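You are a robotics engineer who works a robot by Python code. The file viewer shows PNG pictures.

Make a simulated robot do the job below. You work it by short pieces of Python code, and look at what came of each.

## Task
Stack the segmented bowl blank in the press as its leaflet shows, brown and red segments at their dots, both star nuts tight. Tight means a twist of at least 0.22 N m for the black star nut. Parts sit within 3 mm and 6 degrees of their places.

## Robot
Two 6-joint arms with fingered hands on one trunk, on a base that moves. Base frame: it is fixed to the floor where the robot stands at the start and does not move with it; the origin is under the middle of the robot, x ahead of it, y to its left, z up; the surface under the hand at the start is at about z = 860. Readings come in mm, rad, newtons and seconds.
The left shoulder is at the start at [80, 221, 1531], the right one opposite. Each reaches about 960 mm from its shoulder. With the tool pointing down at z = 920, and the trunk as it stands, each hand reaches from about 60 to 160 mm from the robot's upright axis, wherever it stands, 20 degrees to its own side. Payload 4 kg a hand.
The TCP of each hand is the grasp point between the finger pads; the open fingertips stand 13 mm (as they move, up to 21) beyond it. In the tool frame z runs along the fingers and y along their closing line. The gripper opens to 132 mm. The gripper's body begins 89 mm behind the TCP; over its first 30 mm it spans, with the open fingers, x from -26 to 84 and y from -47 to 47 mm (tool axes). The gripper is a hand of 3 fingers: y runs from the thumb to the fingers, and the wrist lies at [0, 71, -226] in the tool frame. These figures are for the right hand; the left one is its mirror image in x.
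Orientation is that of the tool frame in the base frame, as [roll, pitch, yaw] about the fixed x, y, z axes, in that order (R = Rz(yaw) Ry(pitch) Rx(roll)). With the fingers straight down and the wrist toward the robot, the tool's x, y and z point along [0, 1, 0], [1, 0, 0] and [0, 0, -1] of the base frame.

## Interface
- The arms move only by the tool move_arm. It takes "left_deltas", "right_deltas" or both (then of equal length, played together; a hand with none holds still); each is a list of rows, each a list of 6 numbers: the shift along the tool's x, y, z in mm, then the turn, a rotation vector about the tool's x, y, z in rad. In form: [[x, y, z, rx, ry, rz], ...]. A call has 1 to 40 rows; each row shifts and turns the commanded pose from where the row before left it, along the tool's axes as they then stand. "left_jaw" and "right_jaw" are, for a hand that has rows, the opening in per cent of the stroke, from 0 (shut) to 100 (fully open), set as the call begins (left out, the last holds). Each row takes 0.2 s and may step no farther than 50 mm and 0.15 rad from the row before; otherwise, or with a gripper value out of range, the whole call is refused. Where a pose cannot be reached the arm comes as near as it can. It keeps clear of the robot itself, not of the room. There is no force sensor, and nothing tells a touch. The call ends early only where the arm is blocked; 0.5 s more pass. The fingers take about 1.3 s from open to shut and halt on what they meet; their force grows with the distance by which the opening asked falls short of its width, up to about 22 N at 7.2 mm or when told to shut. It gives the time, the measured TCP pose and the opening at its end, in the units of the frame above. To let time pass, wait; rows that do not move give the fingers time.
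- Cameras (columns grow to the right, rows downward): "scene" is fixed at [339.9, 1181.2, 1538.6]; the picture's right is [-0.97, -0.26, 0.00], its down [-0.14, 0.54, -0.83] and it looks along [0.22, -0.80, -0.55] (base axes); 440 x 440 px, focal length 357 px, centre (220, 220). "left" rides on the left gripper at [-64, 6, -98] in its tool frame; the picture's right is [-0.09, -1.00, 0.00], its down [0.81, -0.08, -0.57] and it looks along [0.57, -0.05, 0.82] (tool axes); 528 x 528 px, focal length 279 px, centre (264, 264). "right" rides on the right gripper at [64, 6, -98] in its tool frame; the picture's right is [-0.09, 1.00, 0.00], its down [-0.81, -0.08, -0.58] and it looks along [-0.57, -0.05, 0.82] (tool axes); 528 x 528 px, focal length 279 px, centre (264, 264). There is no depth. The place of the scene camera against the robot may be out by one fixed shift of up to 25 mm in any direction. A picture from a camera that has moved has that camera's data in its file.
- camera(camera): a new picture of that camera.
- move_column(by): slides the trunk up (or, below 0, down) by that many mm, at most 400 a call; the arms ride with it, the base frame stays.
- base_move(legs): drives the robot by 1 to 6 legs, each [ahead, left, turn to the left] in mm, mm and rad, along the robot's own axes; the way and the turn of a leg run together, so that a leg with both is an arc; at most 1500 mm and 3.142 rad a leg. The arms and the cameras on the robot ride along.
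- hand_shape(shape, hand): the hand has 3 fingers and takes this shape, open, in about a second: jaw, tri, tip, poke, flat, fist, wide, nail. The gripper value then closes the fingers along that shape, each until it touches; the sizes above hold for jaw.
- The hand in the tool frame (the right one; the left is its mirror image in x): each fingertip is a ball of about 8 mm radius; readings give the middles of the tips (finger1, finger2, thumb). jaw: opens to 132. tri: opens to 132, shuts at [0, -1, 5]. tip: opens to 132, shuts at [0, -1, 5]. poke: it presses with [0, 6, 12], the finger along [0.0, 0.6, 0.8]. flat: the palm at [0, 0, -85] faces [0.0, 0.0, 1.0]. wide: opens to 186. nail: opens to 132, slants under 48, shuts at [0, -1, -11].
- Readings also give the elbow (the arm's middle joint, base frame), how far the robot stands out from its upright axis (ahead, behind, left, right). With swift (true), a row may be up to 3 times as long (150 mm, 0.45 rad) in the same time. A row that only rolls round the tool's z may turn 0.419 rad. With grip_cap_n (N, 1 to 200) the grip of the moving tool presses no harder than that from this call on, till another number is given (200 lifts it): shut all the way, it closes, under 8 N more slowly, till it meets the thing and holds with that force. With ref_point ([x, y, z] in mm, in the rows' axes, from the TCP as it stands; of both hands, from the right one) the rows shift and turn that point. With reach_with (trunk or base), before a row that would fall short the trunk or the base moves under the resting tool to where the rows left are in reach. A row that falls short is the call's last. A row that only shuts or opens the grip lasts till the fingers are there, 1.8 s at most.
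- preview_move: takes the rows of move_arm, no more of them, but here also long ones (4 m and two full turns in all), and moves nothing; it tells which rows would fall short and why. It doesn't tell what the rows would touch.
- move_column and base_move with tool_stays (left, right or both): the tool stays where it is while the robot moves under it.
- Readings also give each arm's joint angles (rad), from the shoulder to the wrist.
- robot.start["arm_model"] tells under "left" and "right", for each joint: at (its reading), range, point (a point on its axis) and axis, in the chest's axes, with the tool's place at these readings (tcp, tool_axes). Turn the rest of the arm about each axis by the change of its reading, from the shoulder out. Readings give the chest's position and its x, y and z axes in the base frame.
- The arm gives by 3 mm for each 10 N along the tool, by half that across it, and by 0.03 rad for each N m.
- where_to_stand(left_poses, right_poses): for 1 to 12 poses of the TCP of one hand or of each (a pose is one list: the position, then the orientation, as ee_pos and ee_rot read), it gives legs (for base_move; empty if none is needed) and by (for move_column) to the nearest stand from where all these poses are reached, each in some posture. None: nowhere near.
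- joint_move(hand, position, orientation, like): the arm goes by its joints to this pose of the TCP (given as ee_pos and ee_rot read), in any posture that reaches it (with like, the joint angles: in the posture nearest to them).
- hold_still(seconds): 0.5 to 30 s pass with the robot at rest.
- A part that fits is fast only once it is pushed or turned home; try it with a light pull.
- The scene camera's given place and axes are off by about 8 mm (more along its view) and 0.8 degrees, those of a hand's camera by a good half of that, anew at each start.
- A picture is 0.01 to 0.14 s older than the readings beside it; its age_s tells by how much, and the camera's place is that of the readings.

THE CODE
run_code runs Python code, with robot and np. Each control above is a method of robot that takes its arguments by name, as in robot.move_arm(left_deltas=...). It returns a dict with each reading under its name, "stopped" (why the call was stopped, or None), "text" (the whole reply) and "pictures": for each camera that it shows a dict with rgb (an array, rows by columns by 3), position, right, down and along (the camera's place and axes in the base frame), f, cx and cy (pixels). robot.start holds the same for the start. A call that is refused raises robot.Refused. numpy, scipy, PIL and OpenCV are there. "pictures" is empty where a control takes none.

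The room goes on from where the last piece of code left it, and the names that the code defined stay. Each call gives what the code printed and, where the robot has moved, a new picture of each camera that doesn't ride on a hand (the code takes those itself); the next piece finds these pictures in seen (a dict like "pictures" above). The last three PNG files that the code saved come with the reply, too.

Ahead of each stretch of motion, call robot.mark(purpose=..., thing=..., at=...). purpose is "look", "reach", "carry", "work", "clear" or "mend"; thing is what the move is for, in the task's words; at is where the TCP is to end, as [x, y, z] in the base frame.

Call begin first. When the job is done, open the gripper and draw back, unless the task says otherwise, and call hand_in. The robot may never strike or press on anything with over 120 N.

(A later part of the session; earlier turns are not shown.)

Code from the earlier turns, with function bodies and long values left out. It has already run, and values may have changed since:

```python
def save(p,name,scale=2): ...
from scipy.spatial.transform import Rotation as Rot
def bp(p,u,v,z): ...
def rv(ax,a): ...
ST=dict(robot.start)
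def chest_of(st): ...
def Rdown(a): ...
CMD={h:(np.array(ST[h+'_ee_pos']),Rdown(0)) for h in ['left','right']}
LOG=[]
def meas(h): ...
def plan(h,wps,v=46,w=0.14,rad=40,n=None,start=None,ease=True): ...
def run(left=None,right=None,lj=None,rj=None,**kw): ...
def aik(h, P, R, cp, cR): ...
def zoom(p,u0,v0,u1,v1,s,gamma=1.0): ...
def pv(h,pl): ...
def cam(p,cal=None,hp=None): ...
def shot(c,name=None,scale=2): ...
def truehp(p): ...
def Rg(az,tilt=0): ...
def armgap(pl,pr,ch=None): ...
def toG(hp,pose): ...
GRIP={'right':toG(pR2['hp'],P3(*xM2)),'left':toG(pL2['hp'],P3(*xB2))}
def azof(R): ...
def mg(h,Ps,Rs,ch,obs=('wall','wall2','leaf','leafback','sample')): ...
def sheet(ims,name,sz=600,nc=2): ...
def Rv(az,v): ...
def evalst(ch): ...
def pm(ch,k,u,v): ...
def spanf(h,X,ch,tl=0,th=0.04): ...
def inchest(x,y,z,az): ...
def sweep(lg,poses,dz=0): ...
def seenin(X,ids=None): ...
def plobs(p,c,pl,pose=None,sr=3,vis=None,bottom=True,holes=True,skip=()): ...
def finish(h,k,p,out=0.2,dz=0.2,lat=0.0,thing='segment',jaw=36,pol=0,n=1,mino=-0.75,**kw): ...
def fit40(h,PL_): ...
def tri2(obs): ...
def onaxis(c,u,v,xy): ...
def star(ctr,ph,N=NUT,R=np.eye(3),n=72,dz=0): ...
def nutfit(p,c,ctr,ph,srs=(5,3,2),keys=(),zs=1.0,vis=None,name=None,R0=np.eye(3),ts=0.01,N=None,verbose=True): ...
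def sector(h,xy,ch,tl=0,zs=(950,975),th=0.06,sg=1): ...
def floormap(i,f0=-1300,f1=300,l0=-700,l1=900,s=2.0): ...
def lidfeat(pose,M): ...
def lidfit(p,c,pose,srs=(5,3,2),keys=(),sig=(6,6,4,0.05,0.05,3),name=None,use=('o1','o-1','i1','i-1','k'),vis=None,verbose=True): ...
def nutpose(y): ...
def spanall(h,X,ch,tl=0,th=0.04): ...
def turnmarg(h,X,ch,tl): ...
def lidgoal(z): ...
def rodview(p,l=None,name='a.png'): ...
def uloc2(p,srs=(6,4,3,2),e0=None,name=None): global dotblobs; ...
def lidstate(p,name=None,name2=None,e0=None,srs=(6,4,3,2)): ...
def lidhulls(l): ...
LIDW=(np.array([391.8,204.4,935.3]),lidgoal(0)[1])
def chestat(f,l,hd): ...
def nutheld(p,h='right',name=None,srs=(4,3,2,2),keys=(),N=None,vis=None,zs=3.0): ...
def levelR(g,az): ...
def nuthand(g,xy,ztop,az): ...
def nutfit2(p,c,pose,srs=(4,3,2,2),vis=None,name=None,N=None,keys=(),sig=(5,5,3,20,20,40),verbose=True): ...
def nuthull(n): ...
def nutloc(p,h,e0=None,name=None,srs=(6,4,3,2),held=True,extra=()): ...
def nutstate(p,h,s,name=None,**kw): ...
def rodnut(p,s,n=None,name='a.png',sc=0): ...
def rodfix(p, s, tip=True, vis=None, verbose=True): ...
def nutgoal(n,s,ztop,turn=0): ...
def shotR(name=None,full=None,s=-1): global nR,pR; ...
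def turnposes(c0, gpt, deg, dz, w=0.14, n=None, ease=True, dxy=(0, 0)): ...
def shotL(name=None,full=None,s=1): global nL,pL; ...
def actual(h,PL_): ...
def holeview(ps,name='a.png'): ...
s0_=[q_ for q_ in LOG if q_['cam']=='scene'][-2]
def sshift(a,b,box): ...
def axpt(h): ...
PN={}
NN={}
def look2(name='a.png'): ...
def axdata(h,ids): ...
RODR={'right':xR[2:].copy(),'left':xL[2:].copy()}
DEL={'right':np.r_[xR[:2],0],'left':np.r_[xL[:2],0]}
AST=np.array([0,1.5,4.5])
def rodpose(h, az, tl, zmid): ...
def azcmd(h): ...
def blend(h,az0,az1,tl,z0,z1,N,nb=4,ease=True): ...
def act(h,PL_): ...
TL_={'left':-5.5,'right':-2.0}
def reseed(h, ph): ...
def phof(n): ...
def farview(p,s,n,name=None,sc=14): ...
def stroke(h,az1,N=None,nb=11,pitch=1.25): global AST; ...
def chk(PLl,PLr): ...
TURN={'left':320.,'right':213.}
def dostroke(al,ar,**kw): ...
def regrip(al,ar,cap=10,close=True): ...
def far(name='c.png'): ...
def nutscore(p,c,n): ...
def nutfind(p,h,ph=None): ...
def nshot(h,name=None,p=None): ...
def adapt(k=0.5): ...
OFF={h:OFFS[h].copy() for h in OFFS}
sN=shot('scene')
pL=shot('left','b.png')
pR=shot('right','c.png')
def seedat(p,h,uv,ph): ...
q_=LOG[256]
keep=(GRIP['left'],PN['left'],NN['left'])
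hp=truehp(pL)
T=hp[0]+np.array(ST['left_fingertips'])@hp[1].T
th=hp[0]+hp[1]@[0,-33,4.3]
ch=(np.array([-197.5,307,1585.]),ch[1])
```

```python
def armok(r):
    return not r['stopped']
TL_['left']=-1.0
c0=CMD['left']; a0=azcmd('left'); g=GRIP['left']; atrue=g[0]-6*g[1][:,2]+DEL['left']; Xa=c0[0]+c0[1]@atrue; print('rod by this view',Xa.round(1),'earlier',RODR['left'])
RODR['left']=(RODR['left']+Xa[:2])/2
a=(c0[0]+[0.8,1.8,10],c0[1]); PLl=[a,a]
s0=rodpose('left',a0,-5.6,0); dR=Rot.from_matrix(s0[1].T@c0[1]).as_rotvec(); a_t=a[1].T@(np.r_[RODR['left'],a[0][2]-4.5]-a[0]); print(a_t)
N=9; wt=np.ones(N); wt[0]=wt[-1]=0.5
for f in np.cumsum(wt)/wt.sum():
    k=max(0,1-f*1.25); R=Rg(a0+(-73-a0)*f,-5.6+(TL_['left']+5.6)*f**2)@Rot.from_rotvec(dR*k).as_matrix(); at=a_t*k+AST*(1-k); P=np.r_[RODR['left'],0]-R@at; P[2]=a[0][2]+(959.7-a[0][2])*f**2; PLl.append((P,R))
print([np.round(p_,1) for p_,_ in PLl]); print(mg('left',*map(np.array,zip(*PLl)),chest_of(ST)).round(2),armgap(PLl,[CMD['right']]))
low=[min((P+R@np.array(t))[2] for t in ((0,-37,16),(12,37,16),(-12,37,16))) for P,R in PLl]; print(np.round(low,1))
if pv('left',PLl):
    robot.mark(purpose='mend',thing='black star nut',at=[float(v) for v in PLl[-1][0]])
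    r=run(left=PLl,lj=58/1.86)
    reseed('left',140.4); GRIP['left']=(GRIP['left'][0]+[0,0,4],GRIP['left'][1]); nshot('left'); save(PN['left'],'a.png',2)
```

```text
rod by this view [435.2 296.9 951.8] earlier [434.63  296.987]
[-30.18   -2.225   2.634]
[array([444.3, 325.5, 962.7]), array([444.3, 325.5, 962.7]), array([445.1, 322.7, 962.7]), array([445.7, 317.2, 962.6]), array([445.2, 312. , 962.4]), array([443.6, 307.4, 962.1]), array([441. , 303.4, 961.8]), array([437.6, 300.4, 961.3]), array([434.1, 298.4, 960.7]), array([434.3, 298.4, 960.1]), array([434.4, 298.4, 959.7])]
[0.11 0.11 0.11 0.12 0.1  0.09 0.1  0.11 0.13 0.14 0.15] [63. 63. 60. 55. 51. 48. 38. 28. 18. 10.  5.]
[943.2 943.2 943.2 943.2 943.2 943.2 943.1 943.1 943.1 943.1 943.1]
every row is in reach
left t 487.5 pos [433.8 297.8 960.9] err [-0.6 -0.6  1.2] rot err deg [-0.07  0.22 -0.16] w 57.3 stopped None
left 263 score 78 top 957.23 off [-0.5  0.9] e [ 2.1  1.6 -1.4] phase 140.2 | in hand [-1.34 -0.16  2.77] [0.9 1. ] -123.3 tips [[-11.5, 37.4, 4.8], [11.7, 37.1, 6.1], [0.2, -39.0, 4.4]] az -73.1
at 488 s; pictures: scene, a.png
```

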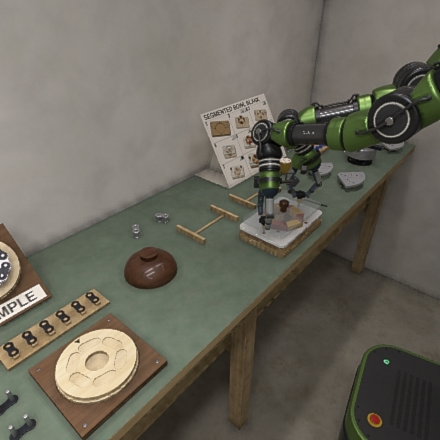

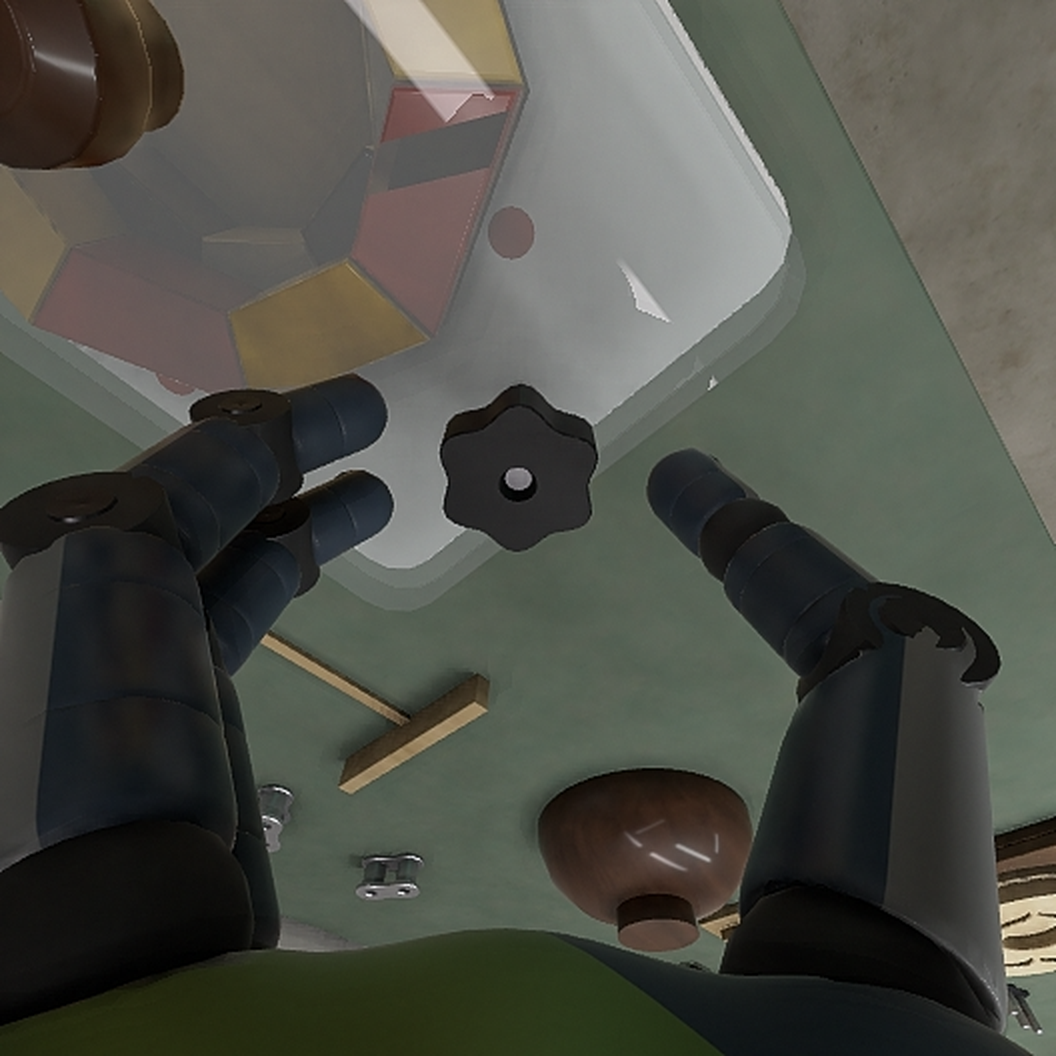

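```python
def gphase(h): return np.degrees(np.arctan2(GRIP[h][1][1,0],GRIP[h][1][0,0]))
g=GRIP['right']; aR=g[0]-6*g[1][:,2]+DEL['right']; Xa=CMD['right'][0]+CMD['right'][1]@aR; print('right rod by this view',Xa.round(1),RODR['right']); RODR['right']=(RODR['right']+Xa[:2])/2
PLr=stroke('right',-75); c0=CMD['left']; g=GRIP['left']; at=g[0]-6*g[1][:,2]+DEL['left']; d=c0[1]@((at-AST)*[0.6,0.6,0]); d[2]=-(g[0][2]+1.3); print(d)
PLl=plan('left',[(c0[0]+d,c0[1])],n=3,ease=False)
gap=armgap(PLl,PLr); print(gap)
if chk(PLl,PLr) and gap.min()>0:
    g0=gphase('right'); a0=azcmd('right')
    robot.mark(purpose='work',thing='black star nuts',at=[float(v) for v in PLr[-1][0]])
    r=run(left=PLl,right=PLr)
    if armok(r):
        nshot('left'); nshot('right'); sl=g0-gphase('right'); TURN['right']+=(a0-azcmd('right'))-sl; print('right slip',round(sl,1),TURN)
        robot.mark(purpose='work',thing='black star nuts',at=[float(v) for v in CMD['left'][0]])
        run(left=[CMD['left']],lj=0,grip_cap_n=10); look2()
```

```text
right rod by this view [348.5 109.9 951.2] [348.477 109.59 ]
[ 0.613  0.783 -4.071]
[10. 18. 27. 36. 44. 52. 60. 68. 75. 78. 80.]
margins [np.float64(0.09), np.float64(0.08)] steps [np.float64(0.0), np.float64(0.137)]
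rows 11 arm gap 10.0 every row is in reach
left t 490.8 pos [432.9 299.3 956.8] err [-2.2  0.1  1.2] rot err deg [-0.07  0.22 -0.04] w 57.3 stopped None
right t 490.8 pos [352.4 110.7 959.5] err [-0.1  0.5  1.3] rot err deg [ 0.    0.06 -0.1 ] w 29.4 stopped None
left 264 score 79 top 957.15 off [-0.3  0.9] e [ 2.4  1.  -0.2] phase 140.2 | in hand [-1.7   1.6  -1.66] [0.9 1.1] -123.2 tips [[-11.5, 37.4, 4.8], [11.7, 37.1, 6.1], [0.2, -39.0, 4.4]] az -73.0
right 265 score 70 top 956.2 off [-1.  -0.1] e [-0.1  0.6 -1. ] phase -43.7 | in hand [-3.57 -2.41  2.16] [-0.3  1.6] 58.4 tips [[12.2, 17.9, 4.7], [-11.7, 22.6, 5.3], [0.6, -24.2, 3.5]] az -75.2
right slip -1.0 {'left': np.float64(951.3950685941727), 'right': np.float64(942.6501080266116)}
left t 492.5 pos [432.7 299.3 956.4] err [-2.4  0.1  0.8] rot err deg [-0.07  0.22 -0.16] w 26.8 stopped None
left 266 score 76 top 956.87 off [-0.2  0.9] e [ 2.3  1.1 -0.1] phase 140.6 | in hand [-1.43  1.65 -1.83] [0.6 1.2] -123.7 tips [[-11.8, 22.3, 5.2], [11.5, 24.8, 5.7], [-0.4, -21.1, 4.3]] az -73.0
right 267 score 72 top 956.3 off [-0.9 -0.1] e [ 0.   0.5 -1. ] phase -43.7 | in hand [-3.57 -2.46  2.06] [-0.5  1.6] 58.4 tips [[12.2, 17.9, 4.7], [-11.7, 22.6, 5.3], [0.6, -24.2, 3.5]] az -75.2
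at 493 s; pictures: scene, a.png
```

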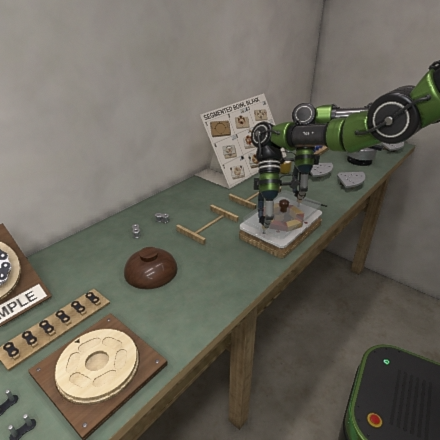

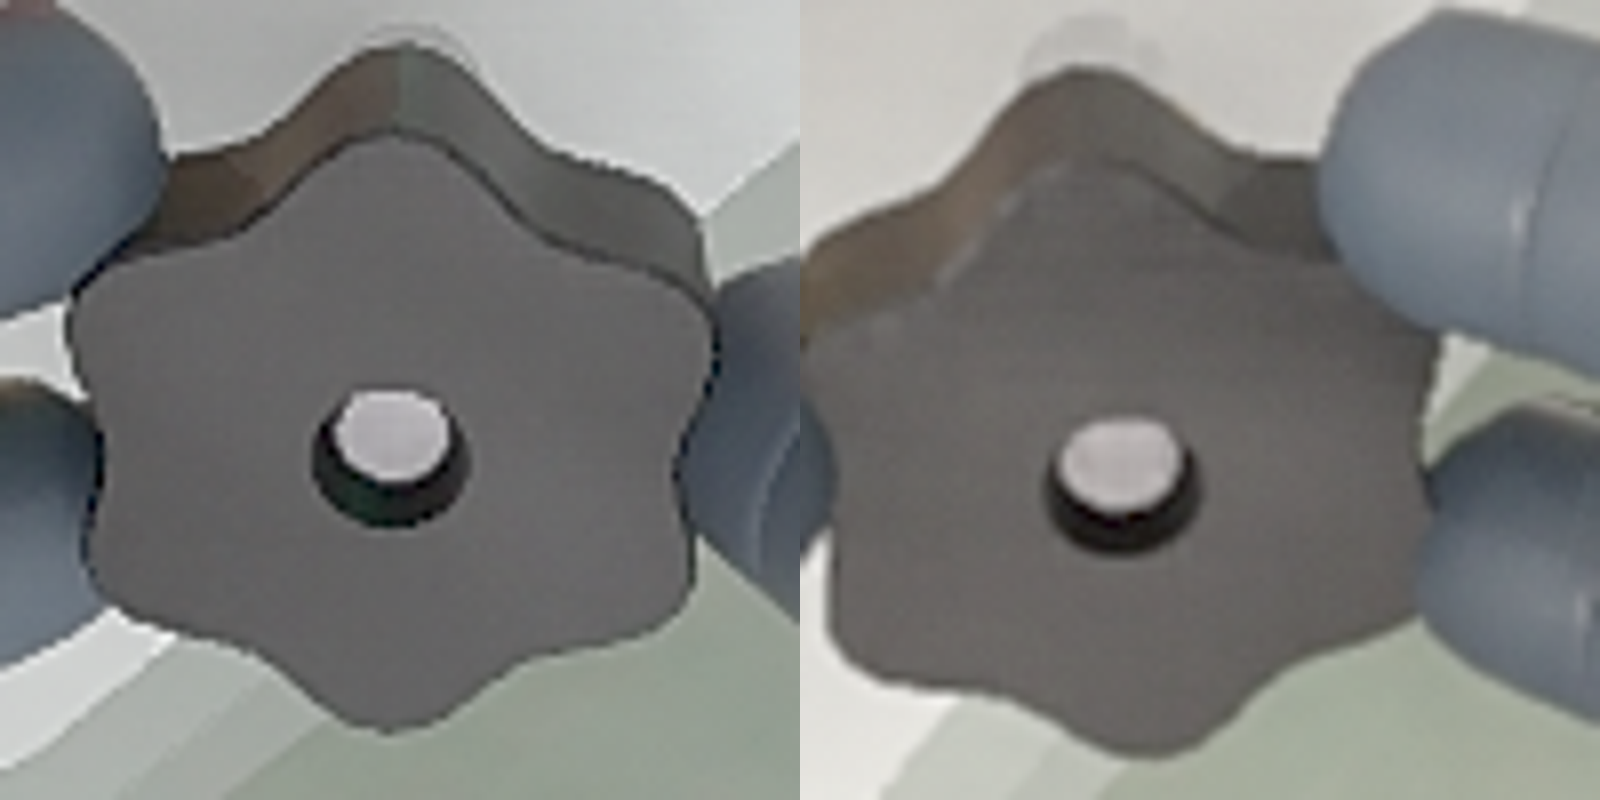

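```python
OFF['left']=np.array([-1.5,0,1.0]); OFF['right']=np.array([0,0.3,1.2]); adapt(0.4)
dostroke(-188,-166)
far('b.png')
```

```text
left off [0.6 0.4] ->OFF [-1.7 -0.1  1. ]
right off [0.2 0.4] ->OFF [-0.1  0.1  1.2]
margins [np.float64(0.17), np.float64(0.12)] steps [np.float64(0.143), np.float64(0.113)]
rows 15 arm gap 70.0 every row is in reach
left t 495.9 pos [435.7 300.3 956.4] err [-3.5  2.3  1.2] rot err deg [ 0.33 -0.1   0.02] w 26.4 stopped None
right t 495.9 pos [348.6 104.8 958.8] err [-0.  -0.9  0.9] rot err deg [ 0.21  0.33 -0.2 ] w 29.2 stopped None
left 268 score 71 top 956.6 off [-1.  -1.1] e [-1.9 -4.4 -0.6] phase 32.3 | in hand [-0.29  0.42 -0.96] [0.1 0.8] -130.1 tips [[-12.0, 20.3, 4.2], [11.4, 21.9, 6.4], [-0.6, -22.1, 3.7]] az 172.0
right 269 score 70 top 956.08 off [-0.7  0.5] e [-1.7  1.7 -1.7] phase -136.3 | in hand [-4.43 -3.18  2.45] [-0.5  2.6] 60.1 tips [[12.7, 16.5, 4.2], [-11.9, 20.4, 4.5], [-0.6, -24.1, 4.5]] az -166.2
left hand turned 115.0 slip 6.4 total 1060 top 956.6
right hand turned 91.0 slip -1.7 total 1035 top 956.08
at 496 s; pictures: scene, a.png, b.png
```

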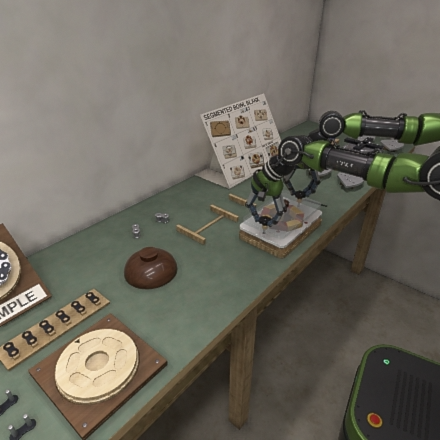

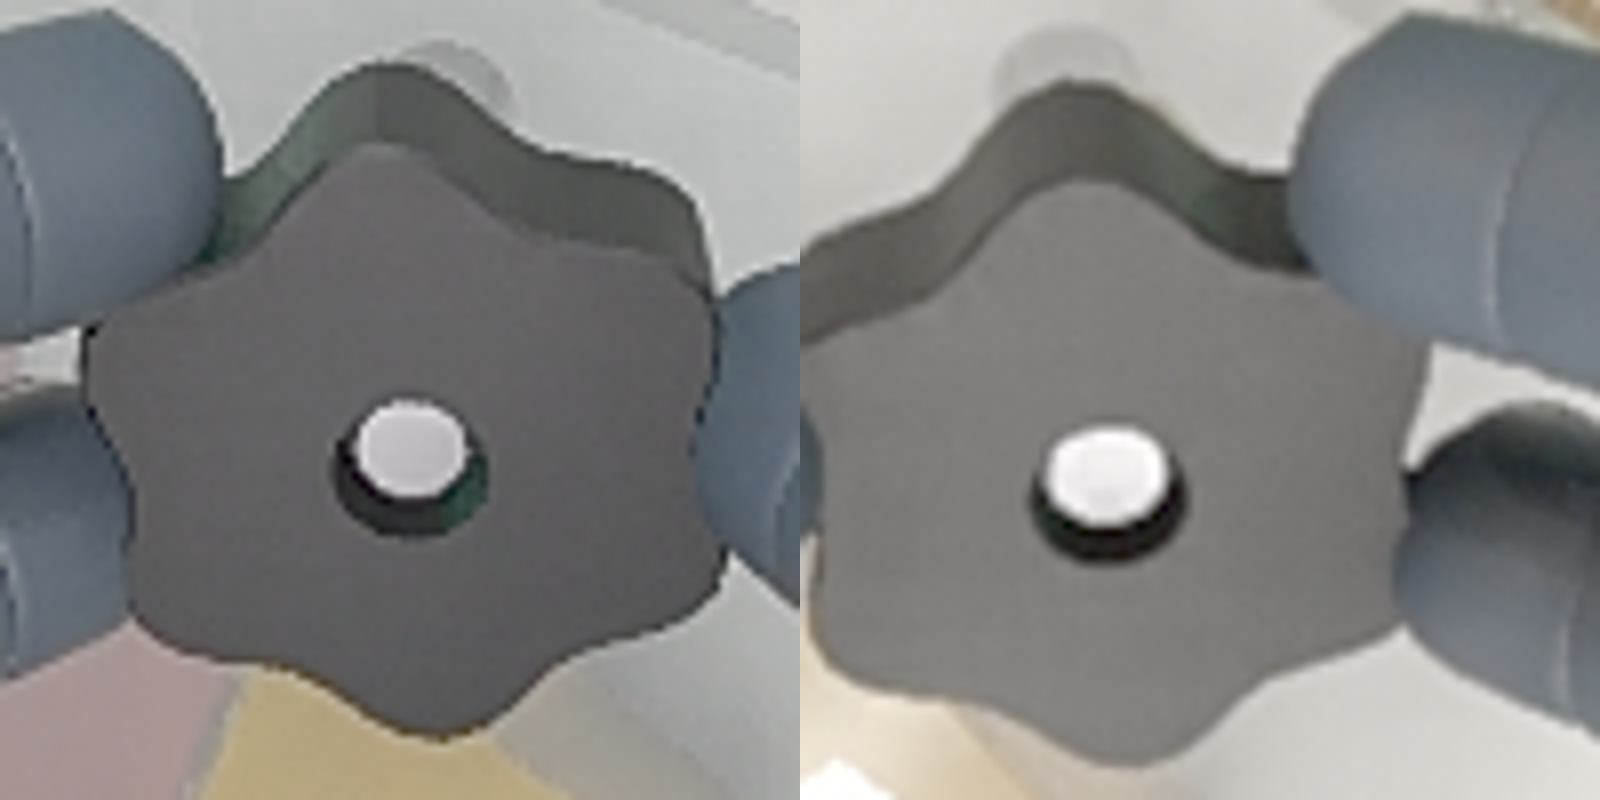

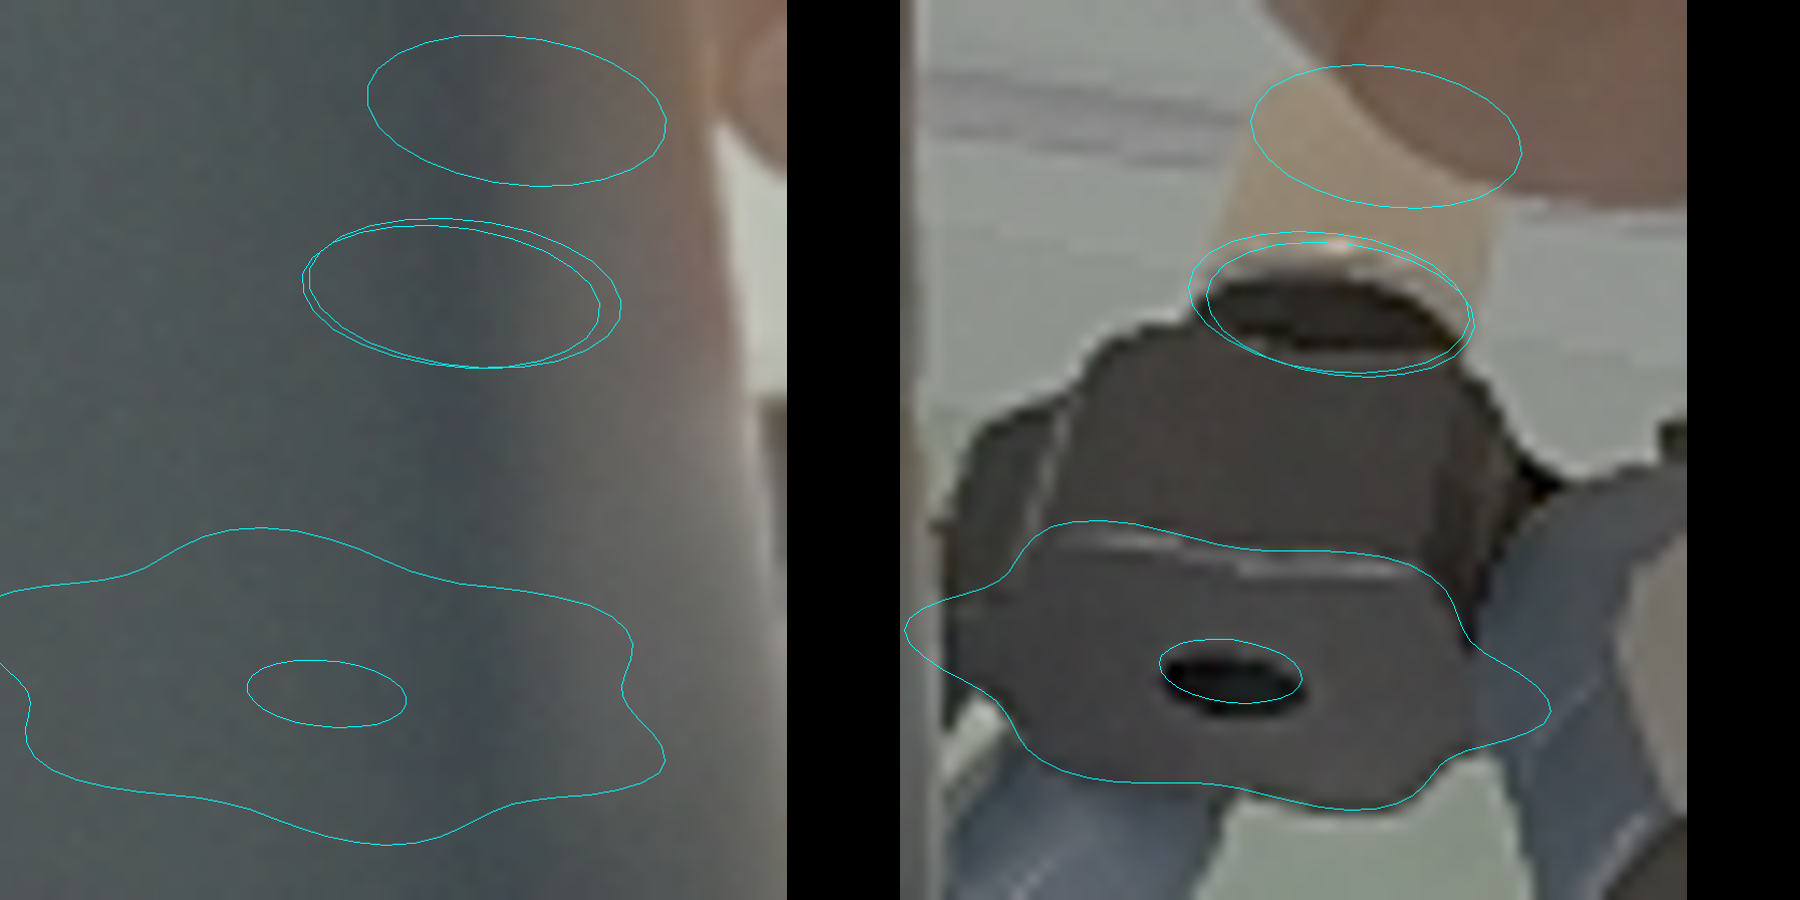

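```python
def back(al,ar,lift=5.0):
    PL_={}; N=None; sp={}
    for h,a1 in (('left',al),('right',ar)):
        a0=azcmd(h)
        while a0>a1: a0-=360
        sp[h]=(a0,a1)
    N=int(np.ceil(max(np.radians(b-a) for a,b in sp.values())/0.147+1))
    for h,(a0,a1) in sp.items():
        z0=(CMD[h][0]+OFF[h]+CMD[h][1]@AST)[2]; zg=z0+(-1.5-GRIP[h][0][2]); zz=max(z0+1.5,zg+lift-1)
        PL_[h]=[CMD[h]]+blend(h,a0,a1,TL_[h],zz,zz,N,nb=3); print(h,'z',z0.round(1),'->',zz.round(1))
    gap=armgap(act('left',PL_['left']),act('right',PL_['right'])).min()
    if not chk(PL_['left'],PL_['right']) or N>39 or gap<20: print('not run',N,gap); return False
    robot.mark(purpose='reach',thing='black star nuts',at=[float(v) for v in PL_['left'][-1][0]])
    r=run(left=PL_['left'],right=PL_['right'],lj=54/1.86,rj=54/1.32)
    if r['stopped']: return False
    for h in CMD: reseed(h,phof(NN[h])); GRIP[h]=(GRIP[h][0]+[0,0,lift-1],GRIP[h][1])
    look2('b.png'); return True
def downclose(cap,zt=-1.5):
    PL_={}
    for h in CMD:
        c0=CMD[h]; g=GRIP[h]; at=g[0]-6*g[1][:,2]+DEL[h]; d=c0[1]@((at-AST)*[0.8,0.8,0]); d[2]=-(g[0][2]-zt); print(h,'axis in tool',at.round(1),'move',d.round(1))
        if np.linalg.norm(d)>8: print('too far'); return False
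        PL_[h]=plan(h,[(c0[0]+d,c0[1])],n=2,ease=False); GRIP[h]=(g[0]-c0[1].T@d,g[1])
    robot.mark(purpose='reach',thing='black star nuts',at=[float(v) for v in PL_['left'][-1][0]])
    r=run(left=PL_['left'],right=PL_['right'])
    if r['stopped']: return False
    look2('b.png')
    if max(abs(GRIP[h][0][2]-zt) for h in CMD)>2.2: print('height off'); return False
    robot.mark(purpose='work',thing='black star nuts',at=[float(v) for v in CMD['left'][0]])
    run(left=[CMD['left']],right=[CMD['right']],lj=0,rj=0,grip_cap_n=cap); look2('a.png'); return True
adapt(0.4)
back(-73,-50)
```

```text
left off [ 1.  -1.3] ->OFF [-2.1  0.4  1. ]
right off [0.5 1. ] ->OFF [-0.2 -0.3  1.2]
left z 951.8 -> 955.2
right z 954.7 -> 956.2
margins [np.float64(0.12), np.float64(0.13)] steps [np.float64(0.143), np.float64(0.145)]
rows 16 arm gap 64.0 every row is in reach
left t 501.3 pos [433.2 297.7 960.3] err [-3.4 -0.3  1.6] rot err deg [ 0.14 -0.08 -0.1 ] w 53.9 stopped None
right t 501.3 pos [348.1 111.4 961.5] err [0.4 0.1 2.1] rot err deg [ 0.18  0.08 -0.29] w 54.4 stopped None
left 270 score 74 top 956.86 off [-0.4  0.9] e [ 2.4  1.  -1.7] phase 32.0 | in hand [-2.28 -0.26  2.54] [1.2 0.9] -15.2 tips [[-12.1, 34.9, 6.1], [12.1, 35.3, 5.3], [0.3, -35.7, 4.0]] az -73.2
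right 271 score 76 top 956.38 off [-0.6 -0.2] e [ 1.   1.4 -0.7] phase -136.2 | in hand [ 0.04 -0.05  4.14] [-0.5  1.5] 175.7 tips [[12.3, 33.8, 4.3], [-11.9, 35.3, 4.8], [0.3, -36.2, 3.6]] az -50.5
at 501 s; pictures: scene, b.png
```

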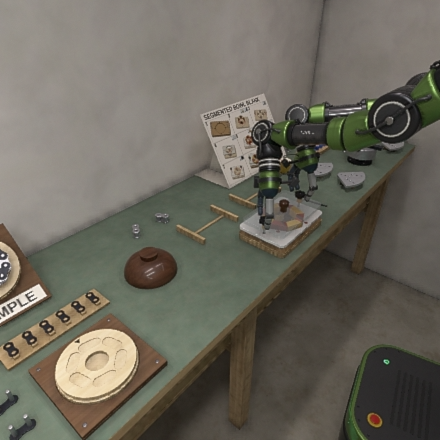

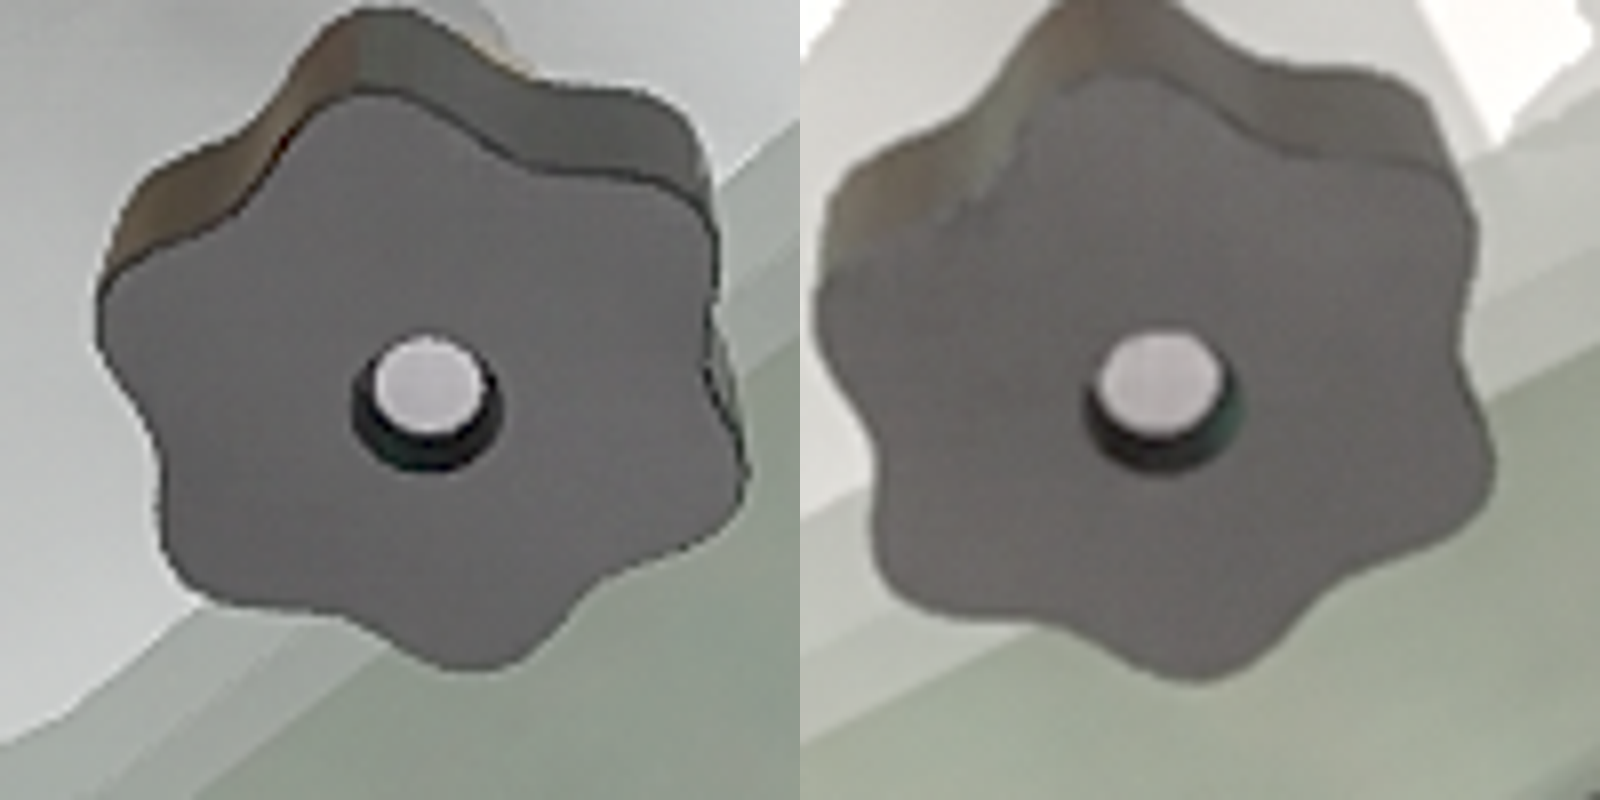

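```python
def rebase():
    # make the present grip the reference: no sideways pull at the start of a short stroke
    adapt(1.0)
def tstep(dl,dr,w=0.11):
    PL_={}; a0={h:azcmd(h) for h in CMD}; g0={h:gphase(h) for h in CMD}; N=int(np.ceil(np.radians(max(dl,dr))/w+1))
    for h,d in (('left',dl),('right',dr)):
        if d>0: g=GRIP[h]; PL_[h]=turnposes(CMD[h],g[0]-6*g[1][:,2]+DEL[h],-d,-1.25*d/360,n=N)
    full={h:PL_.get(h,[CMD[h]]) for h in CMD}
    if not chk(full['left'],full['right']): return
    robot.mark(purpose='work',thing='black star nuts',at=[float(v) for v in list(PL_.values())[0][-1][0]])
    r=run(**PL_)
    if r['stopped']: return
    for h in PL_:   # seed halfway between no slip and full slip is handled by the multi-start
        pass
    look2()
    for h,d in (('left',dl),('right',dr)):
        sl=(g0[h]-gphase(h)+10)%60-10; TURN[h]+=d-sl; p=PN[h]
        print(h,'hand',d,'slip',round(sl,1),'total',round(TURN[h]),'hand az by picture - cmd',((azof(truehp(p)[1])-azcmd(h)+180)%360-180).round(2))
if downclose(200):
    for h in CMD: print(h,'az by picture - cmd',((azof(truehp(PN[h])[1])-azcmd(h)+180)%360-180).round(2))
    tstep(39,39)
```

```text
left axis in tool [0.4 0.5 8.5] move [ 0.1  0.9 -4. ]
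right axis in tool [-0.2  1.4 10.1] move [-0.2 -0.  -5.6]
left t 502.2 pos [433.5 297.8 955.4] err [-3.1 -1.1  0.7] rot err deg [ 0.06 -0.22 -0.1 ] w 53.9 stopped None
right t 502.2 pos [347.5 110.3 955.4] err [-0.  -1.   1.6] rot err deg [ 0.3   0.03 -0.52] w 54.4 stopped None
left 272 score 74 top 956.79 off [-0.3  0.9] e [ 1.6  0.2 -1.4] phase 32.0 | in hand [-2.22  0.12 -1.71] [1.2 1. ] -15.2 tips [[-12.1, 34.9, 6.1], [12.1, 35.3, 5.3], [0.3, -35.7, 4.0]] az -73.1
right 273 score 77 top 956.37 off [-0.6 -0.2] e [ 0.   1.2 -1.1] phase -136.1 | in hand [ 0.65 -0.26 -1.95] [-0.4  1.4] 175.6 tips [[12.3, 33.8, 4.3], [-11.9, 35.3, 4.8], [0.3, -36.2, 3.6]] az -50.6
left t 503.8 pos [433.4 297.6 955.2] err [-3.2 -1.3  0.5] rot err deg [ 0.03 -0.11 -0.1 ] w 25.3 stopped None
right t 503.8 pos [347.  110.3 955. ] err [-0.5 -1.   1.2] rot err deg [ 0.23  0.11 -0.52] w 28.7 stopped None
left 274 score 69 top 956.41 off [-0.2  0.9] e [ 2.3 -0.3 -0.7] phase 32.1 | in hand [-1.49  0.73 -1.77] [0.8 1.2] -15.3 tips [[-12.5, 19.1, 5.1], [11.6, 20.3, 5.5], [0.0, -21.6, 4.2]] az -73.1
right 275 score 75 top 956.25 off [-0.6 -0.3] e [ 0.1  1.1 -1.2] phase -135.5 | in hand [ 1.01  0.02 -2.2 ] [-0.4  1.5] 174.9 tips [[11.8, 22.3, 4.4], [-11.4, 21.5, 5.1], [0.3, -21.5, 4.4]] az -50.6
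left az by picture - cmd -0.16
right az by picture - cmd -0.56
margins [np.float64(0.11), np.float64(0.22)] steps [np.float64(0.097), np.float64(0.097)]
rows 8 arm gap 66.0 every row is in reach
left t 506.1 pos [432.8 299.2 955.6] err [-4.9 -0.5  1.1] rot err deg [ 0.12  0.32 -0.17] w 26.4 stopped None
right t 506.1 pos [347.5 111.  954.7] err [-0.8 -1.1  1.1] rot err deg [ 0.19  0.23 -0.43] w 27.7 stopped None
left 276 score 69 top 956.28 off [-0.4  1. ] e [ 1.8 -1.7 -1.6] phase -6.9 | in hand [-1.53  1.1  -2.03] [0.5 0.7] -15.2 tips [[-12.5, 19.1, 5.1], [11.6, 20.3, 5.5], [-0.2, -21.0, 2.7]] az -112.1
right 277 score 76 top 955.81 off [-0.9 -0.2] e [0.4 0.3 0. ] phase -172.3 | in hand [ 1.01  0.18 -1.84] [-0.8  1.6] 172.9 tips [[11.8, 22.3, 4.4], [-12.6, 21.1, 4.7], [0.1, -21.8, 3.2]] az -89.3
left hand 39 slip -0.0 total 1099 hand az by picture - cmd -0.09
right hand 39 slip 2.0 total 1072 hand az by picture - cmd -0.4
at 506 s; pictures: scene, b.png, a.png
```

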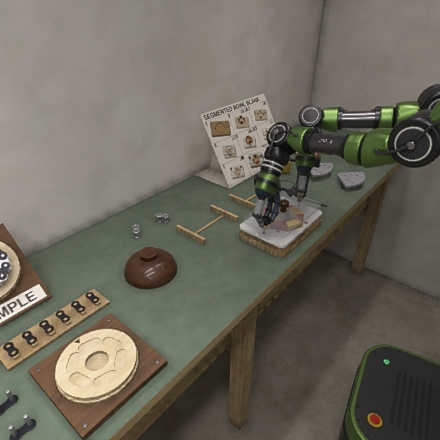

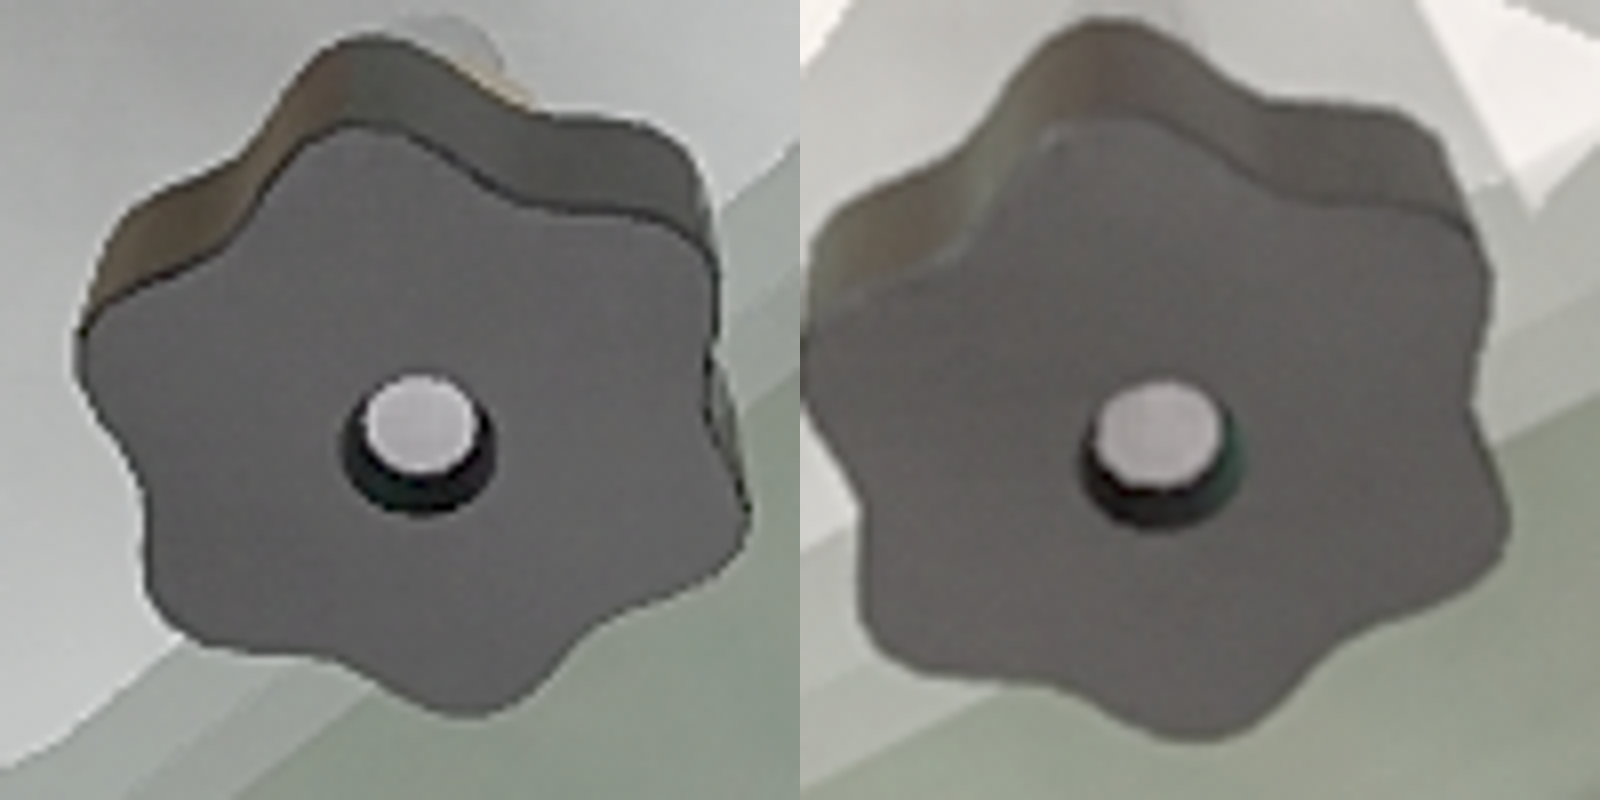

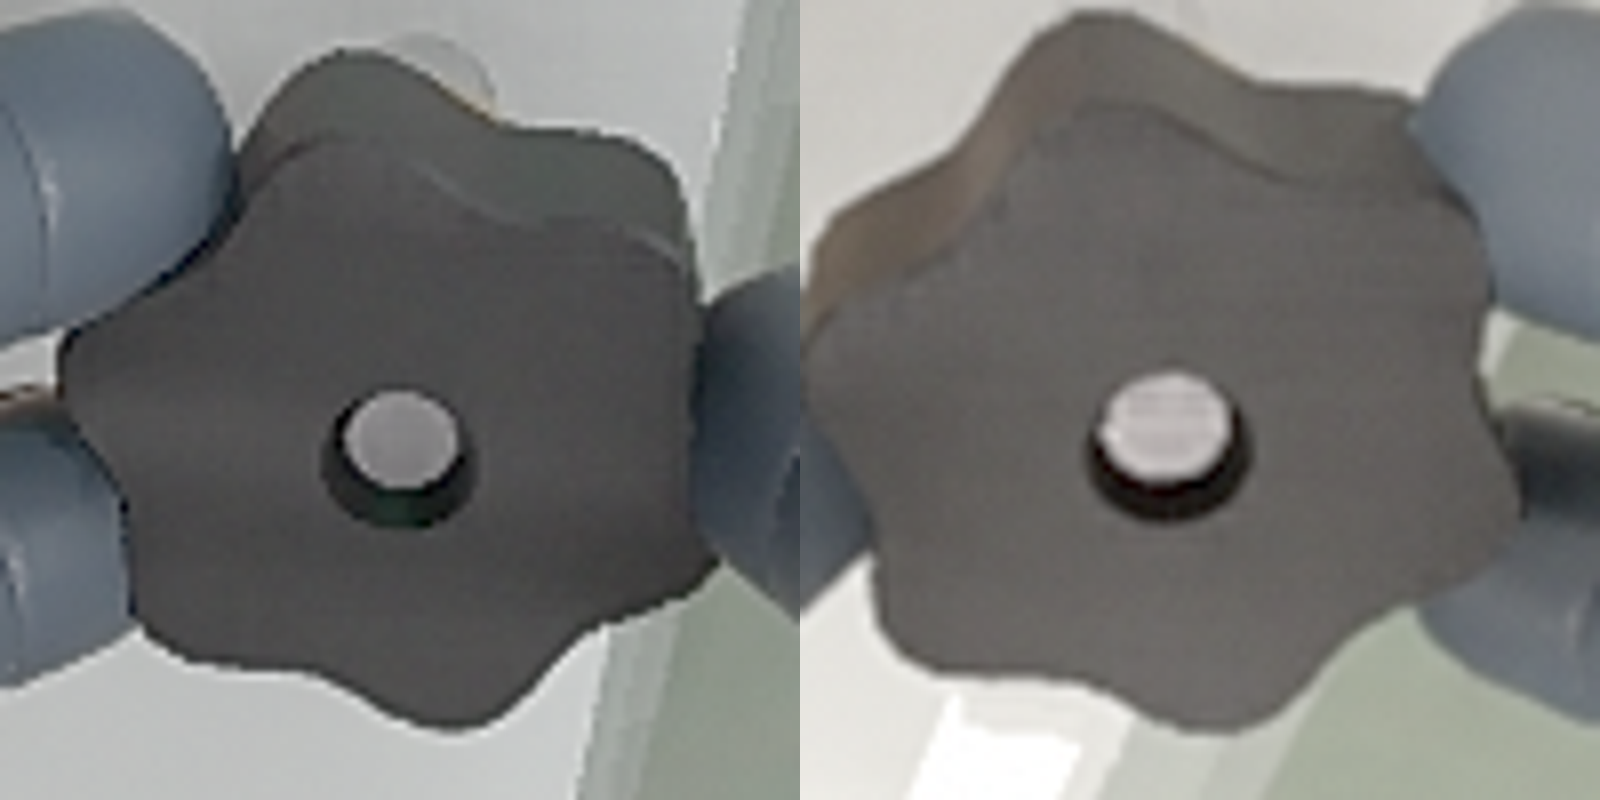

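```python
tstep(38,38)
```

```text
margins [np.float64(0.51), np.float64(0.51)] steps [np.float64(0.095), np.float64(0.095)]
rows 8 arm gap 68.0 every row is in reach
left t 508.0 pos [435.5 298.1 955.6] err [-3.6 -1.4  1.2] rot err deg [ 0.02 -0.04  0.01] w 26.7 stopped None
right t 508.0 pos [349.2 112.8 955.2] err [-0.4  0.5  1.7] rot err deg [ 0.27  0.52 -0.07] w 27.7 stopped None
left 278 score 68 top 956.22 off [-0.6  0.3] e [-0.6 -2.7 -1.8] phase -44.2 | in hand [-1.44  1.57 -1.94] [0.1 0.6] -15.7 tips [[-11.7, 19.7, 5.0], [12.0, 22.0, 5.3], [-0.2, -21.0, 2.7]] az -150.0
right 279 score 76 top 955.61 off [-0.8  0.2] e [-1.6  0.8 -1. ] phase 150.1 | in hand [ 1.14  0.55 -1.67] [-1.3  2.1] 172.7 tips [[11.8, 22.3, 4.4], [-12.6, 21.1, 4.7], [0.1, -21.8, 3.2]] az -127.1
left hand 38 slip 0.4 total 1137 hand az by picture - cmd 0.13
right hand 38 slip 0.2 total 1110 hand az by picture - cmd -0.19
at 508 s; pictures: scene, a.png
```

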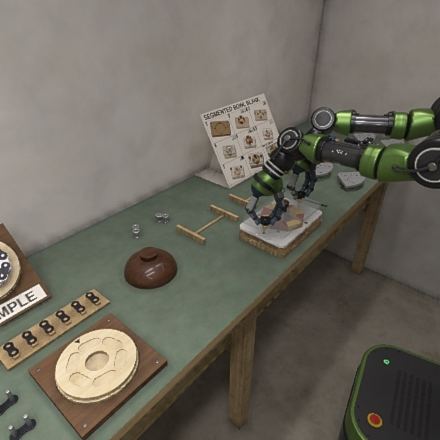

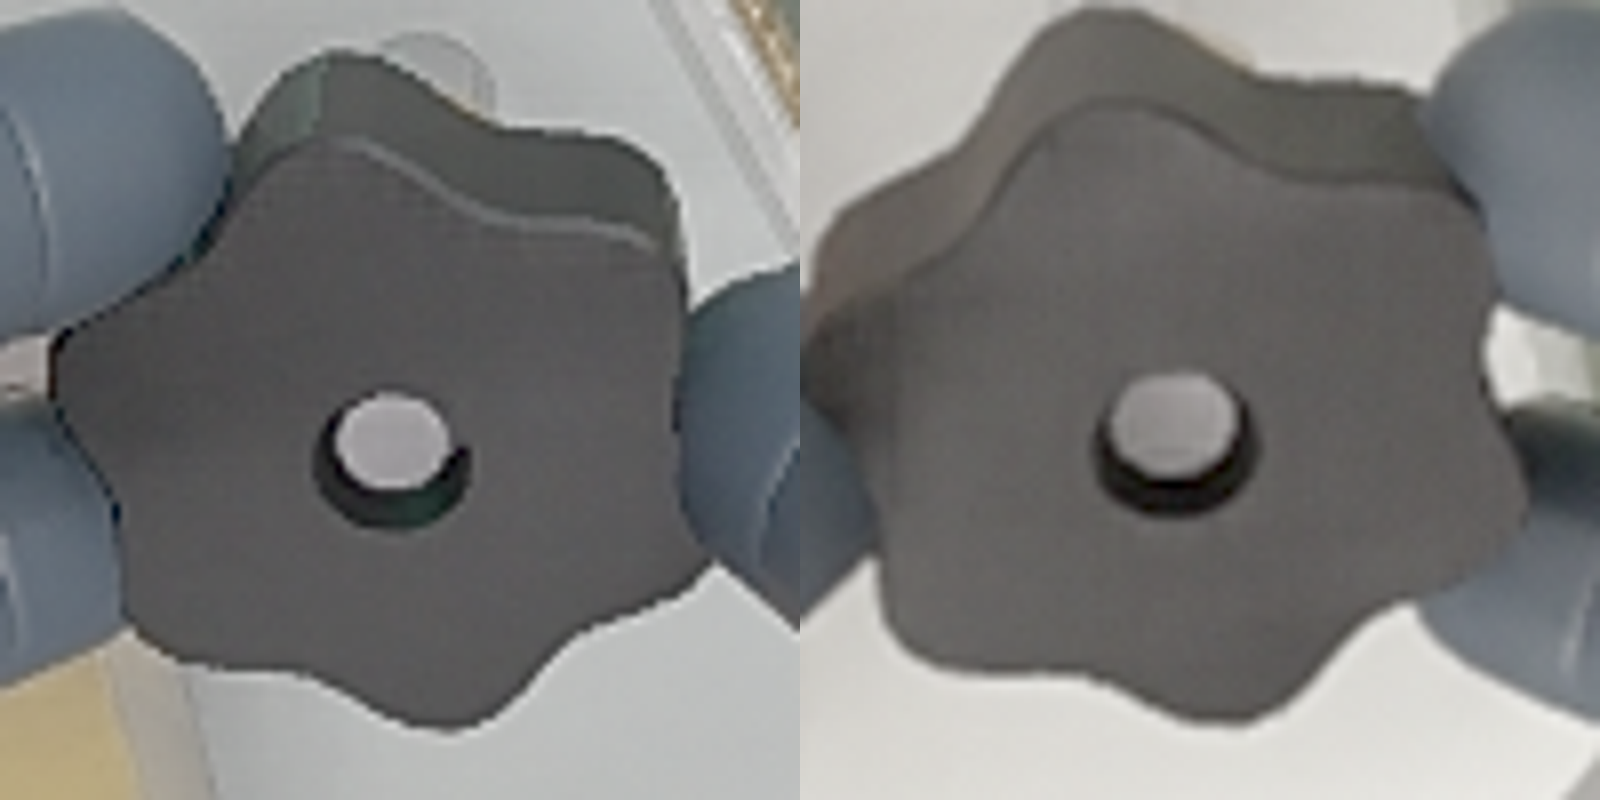

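```python
tstep(38,38); far('b.png')
```

```text
margins [np.float64(0.22), np.float64(0.14)] steps [np.float64(0.095), np.float64(0.095)]
rows 8 arm gap 85.0 every row is in reach
left t 510.0 pos [436.9 298.9 955.1] err [-3.4  0.8  0.8] rot err deg [ 0.22  0.32 -0.03] w 26.2 stopped None
right t 510.0 pos [350.1 112.6 955.5] err [-0.8  1.1  2.1] rot err deg [ 0.3  0.  -0.4] w 27.6 stopped None
left 280 score 65 top 956.14 off [-0.9 -1.1] e [-2.2 -4.2 -0.3] phase -81.8 | in hand [-1.27  1.38 -1.52] [-0.   1.4] -16.1 tips [[-11.8, 19.5, 4.9], [12.0, 22.0, 5.3], [-0.2, -21.0, 2.7]] az 171.9
right 281 score 76 top 955.76 off [-0.5  0.4] e [-0.7  1.7 -1.3] phase 112.3 | in hand [ 1.34  0.93 -1.81] [-0.7  2.4] 172.3 tips [[11.8, 22.3, 4.4], [-12.6, 21.1, 4.7], [0.1, -21.8, 3.2]] az -165.4
left hand 38 slip 0.5 total 1174 hand az by picture - cmd 0.07
right hand 38 slip 0.4 total 1148 hand az by picture - cmd -0.44
at 510 s; pictures: scene, a.png, b.png
```

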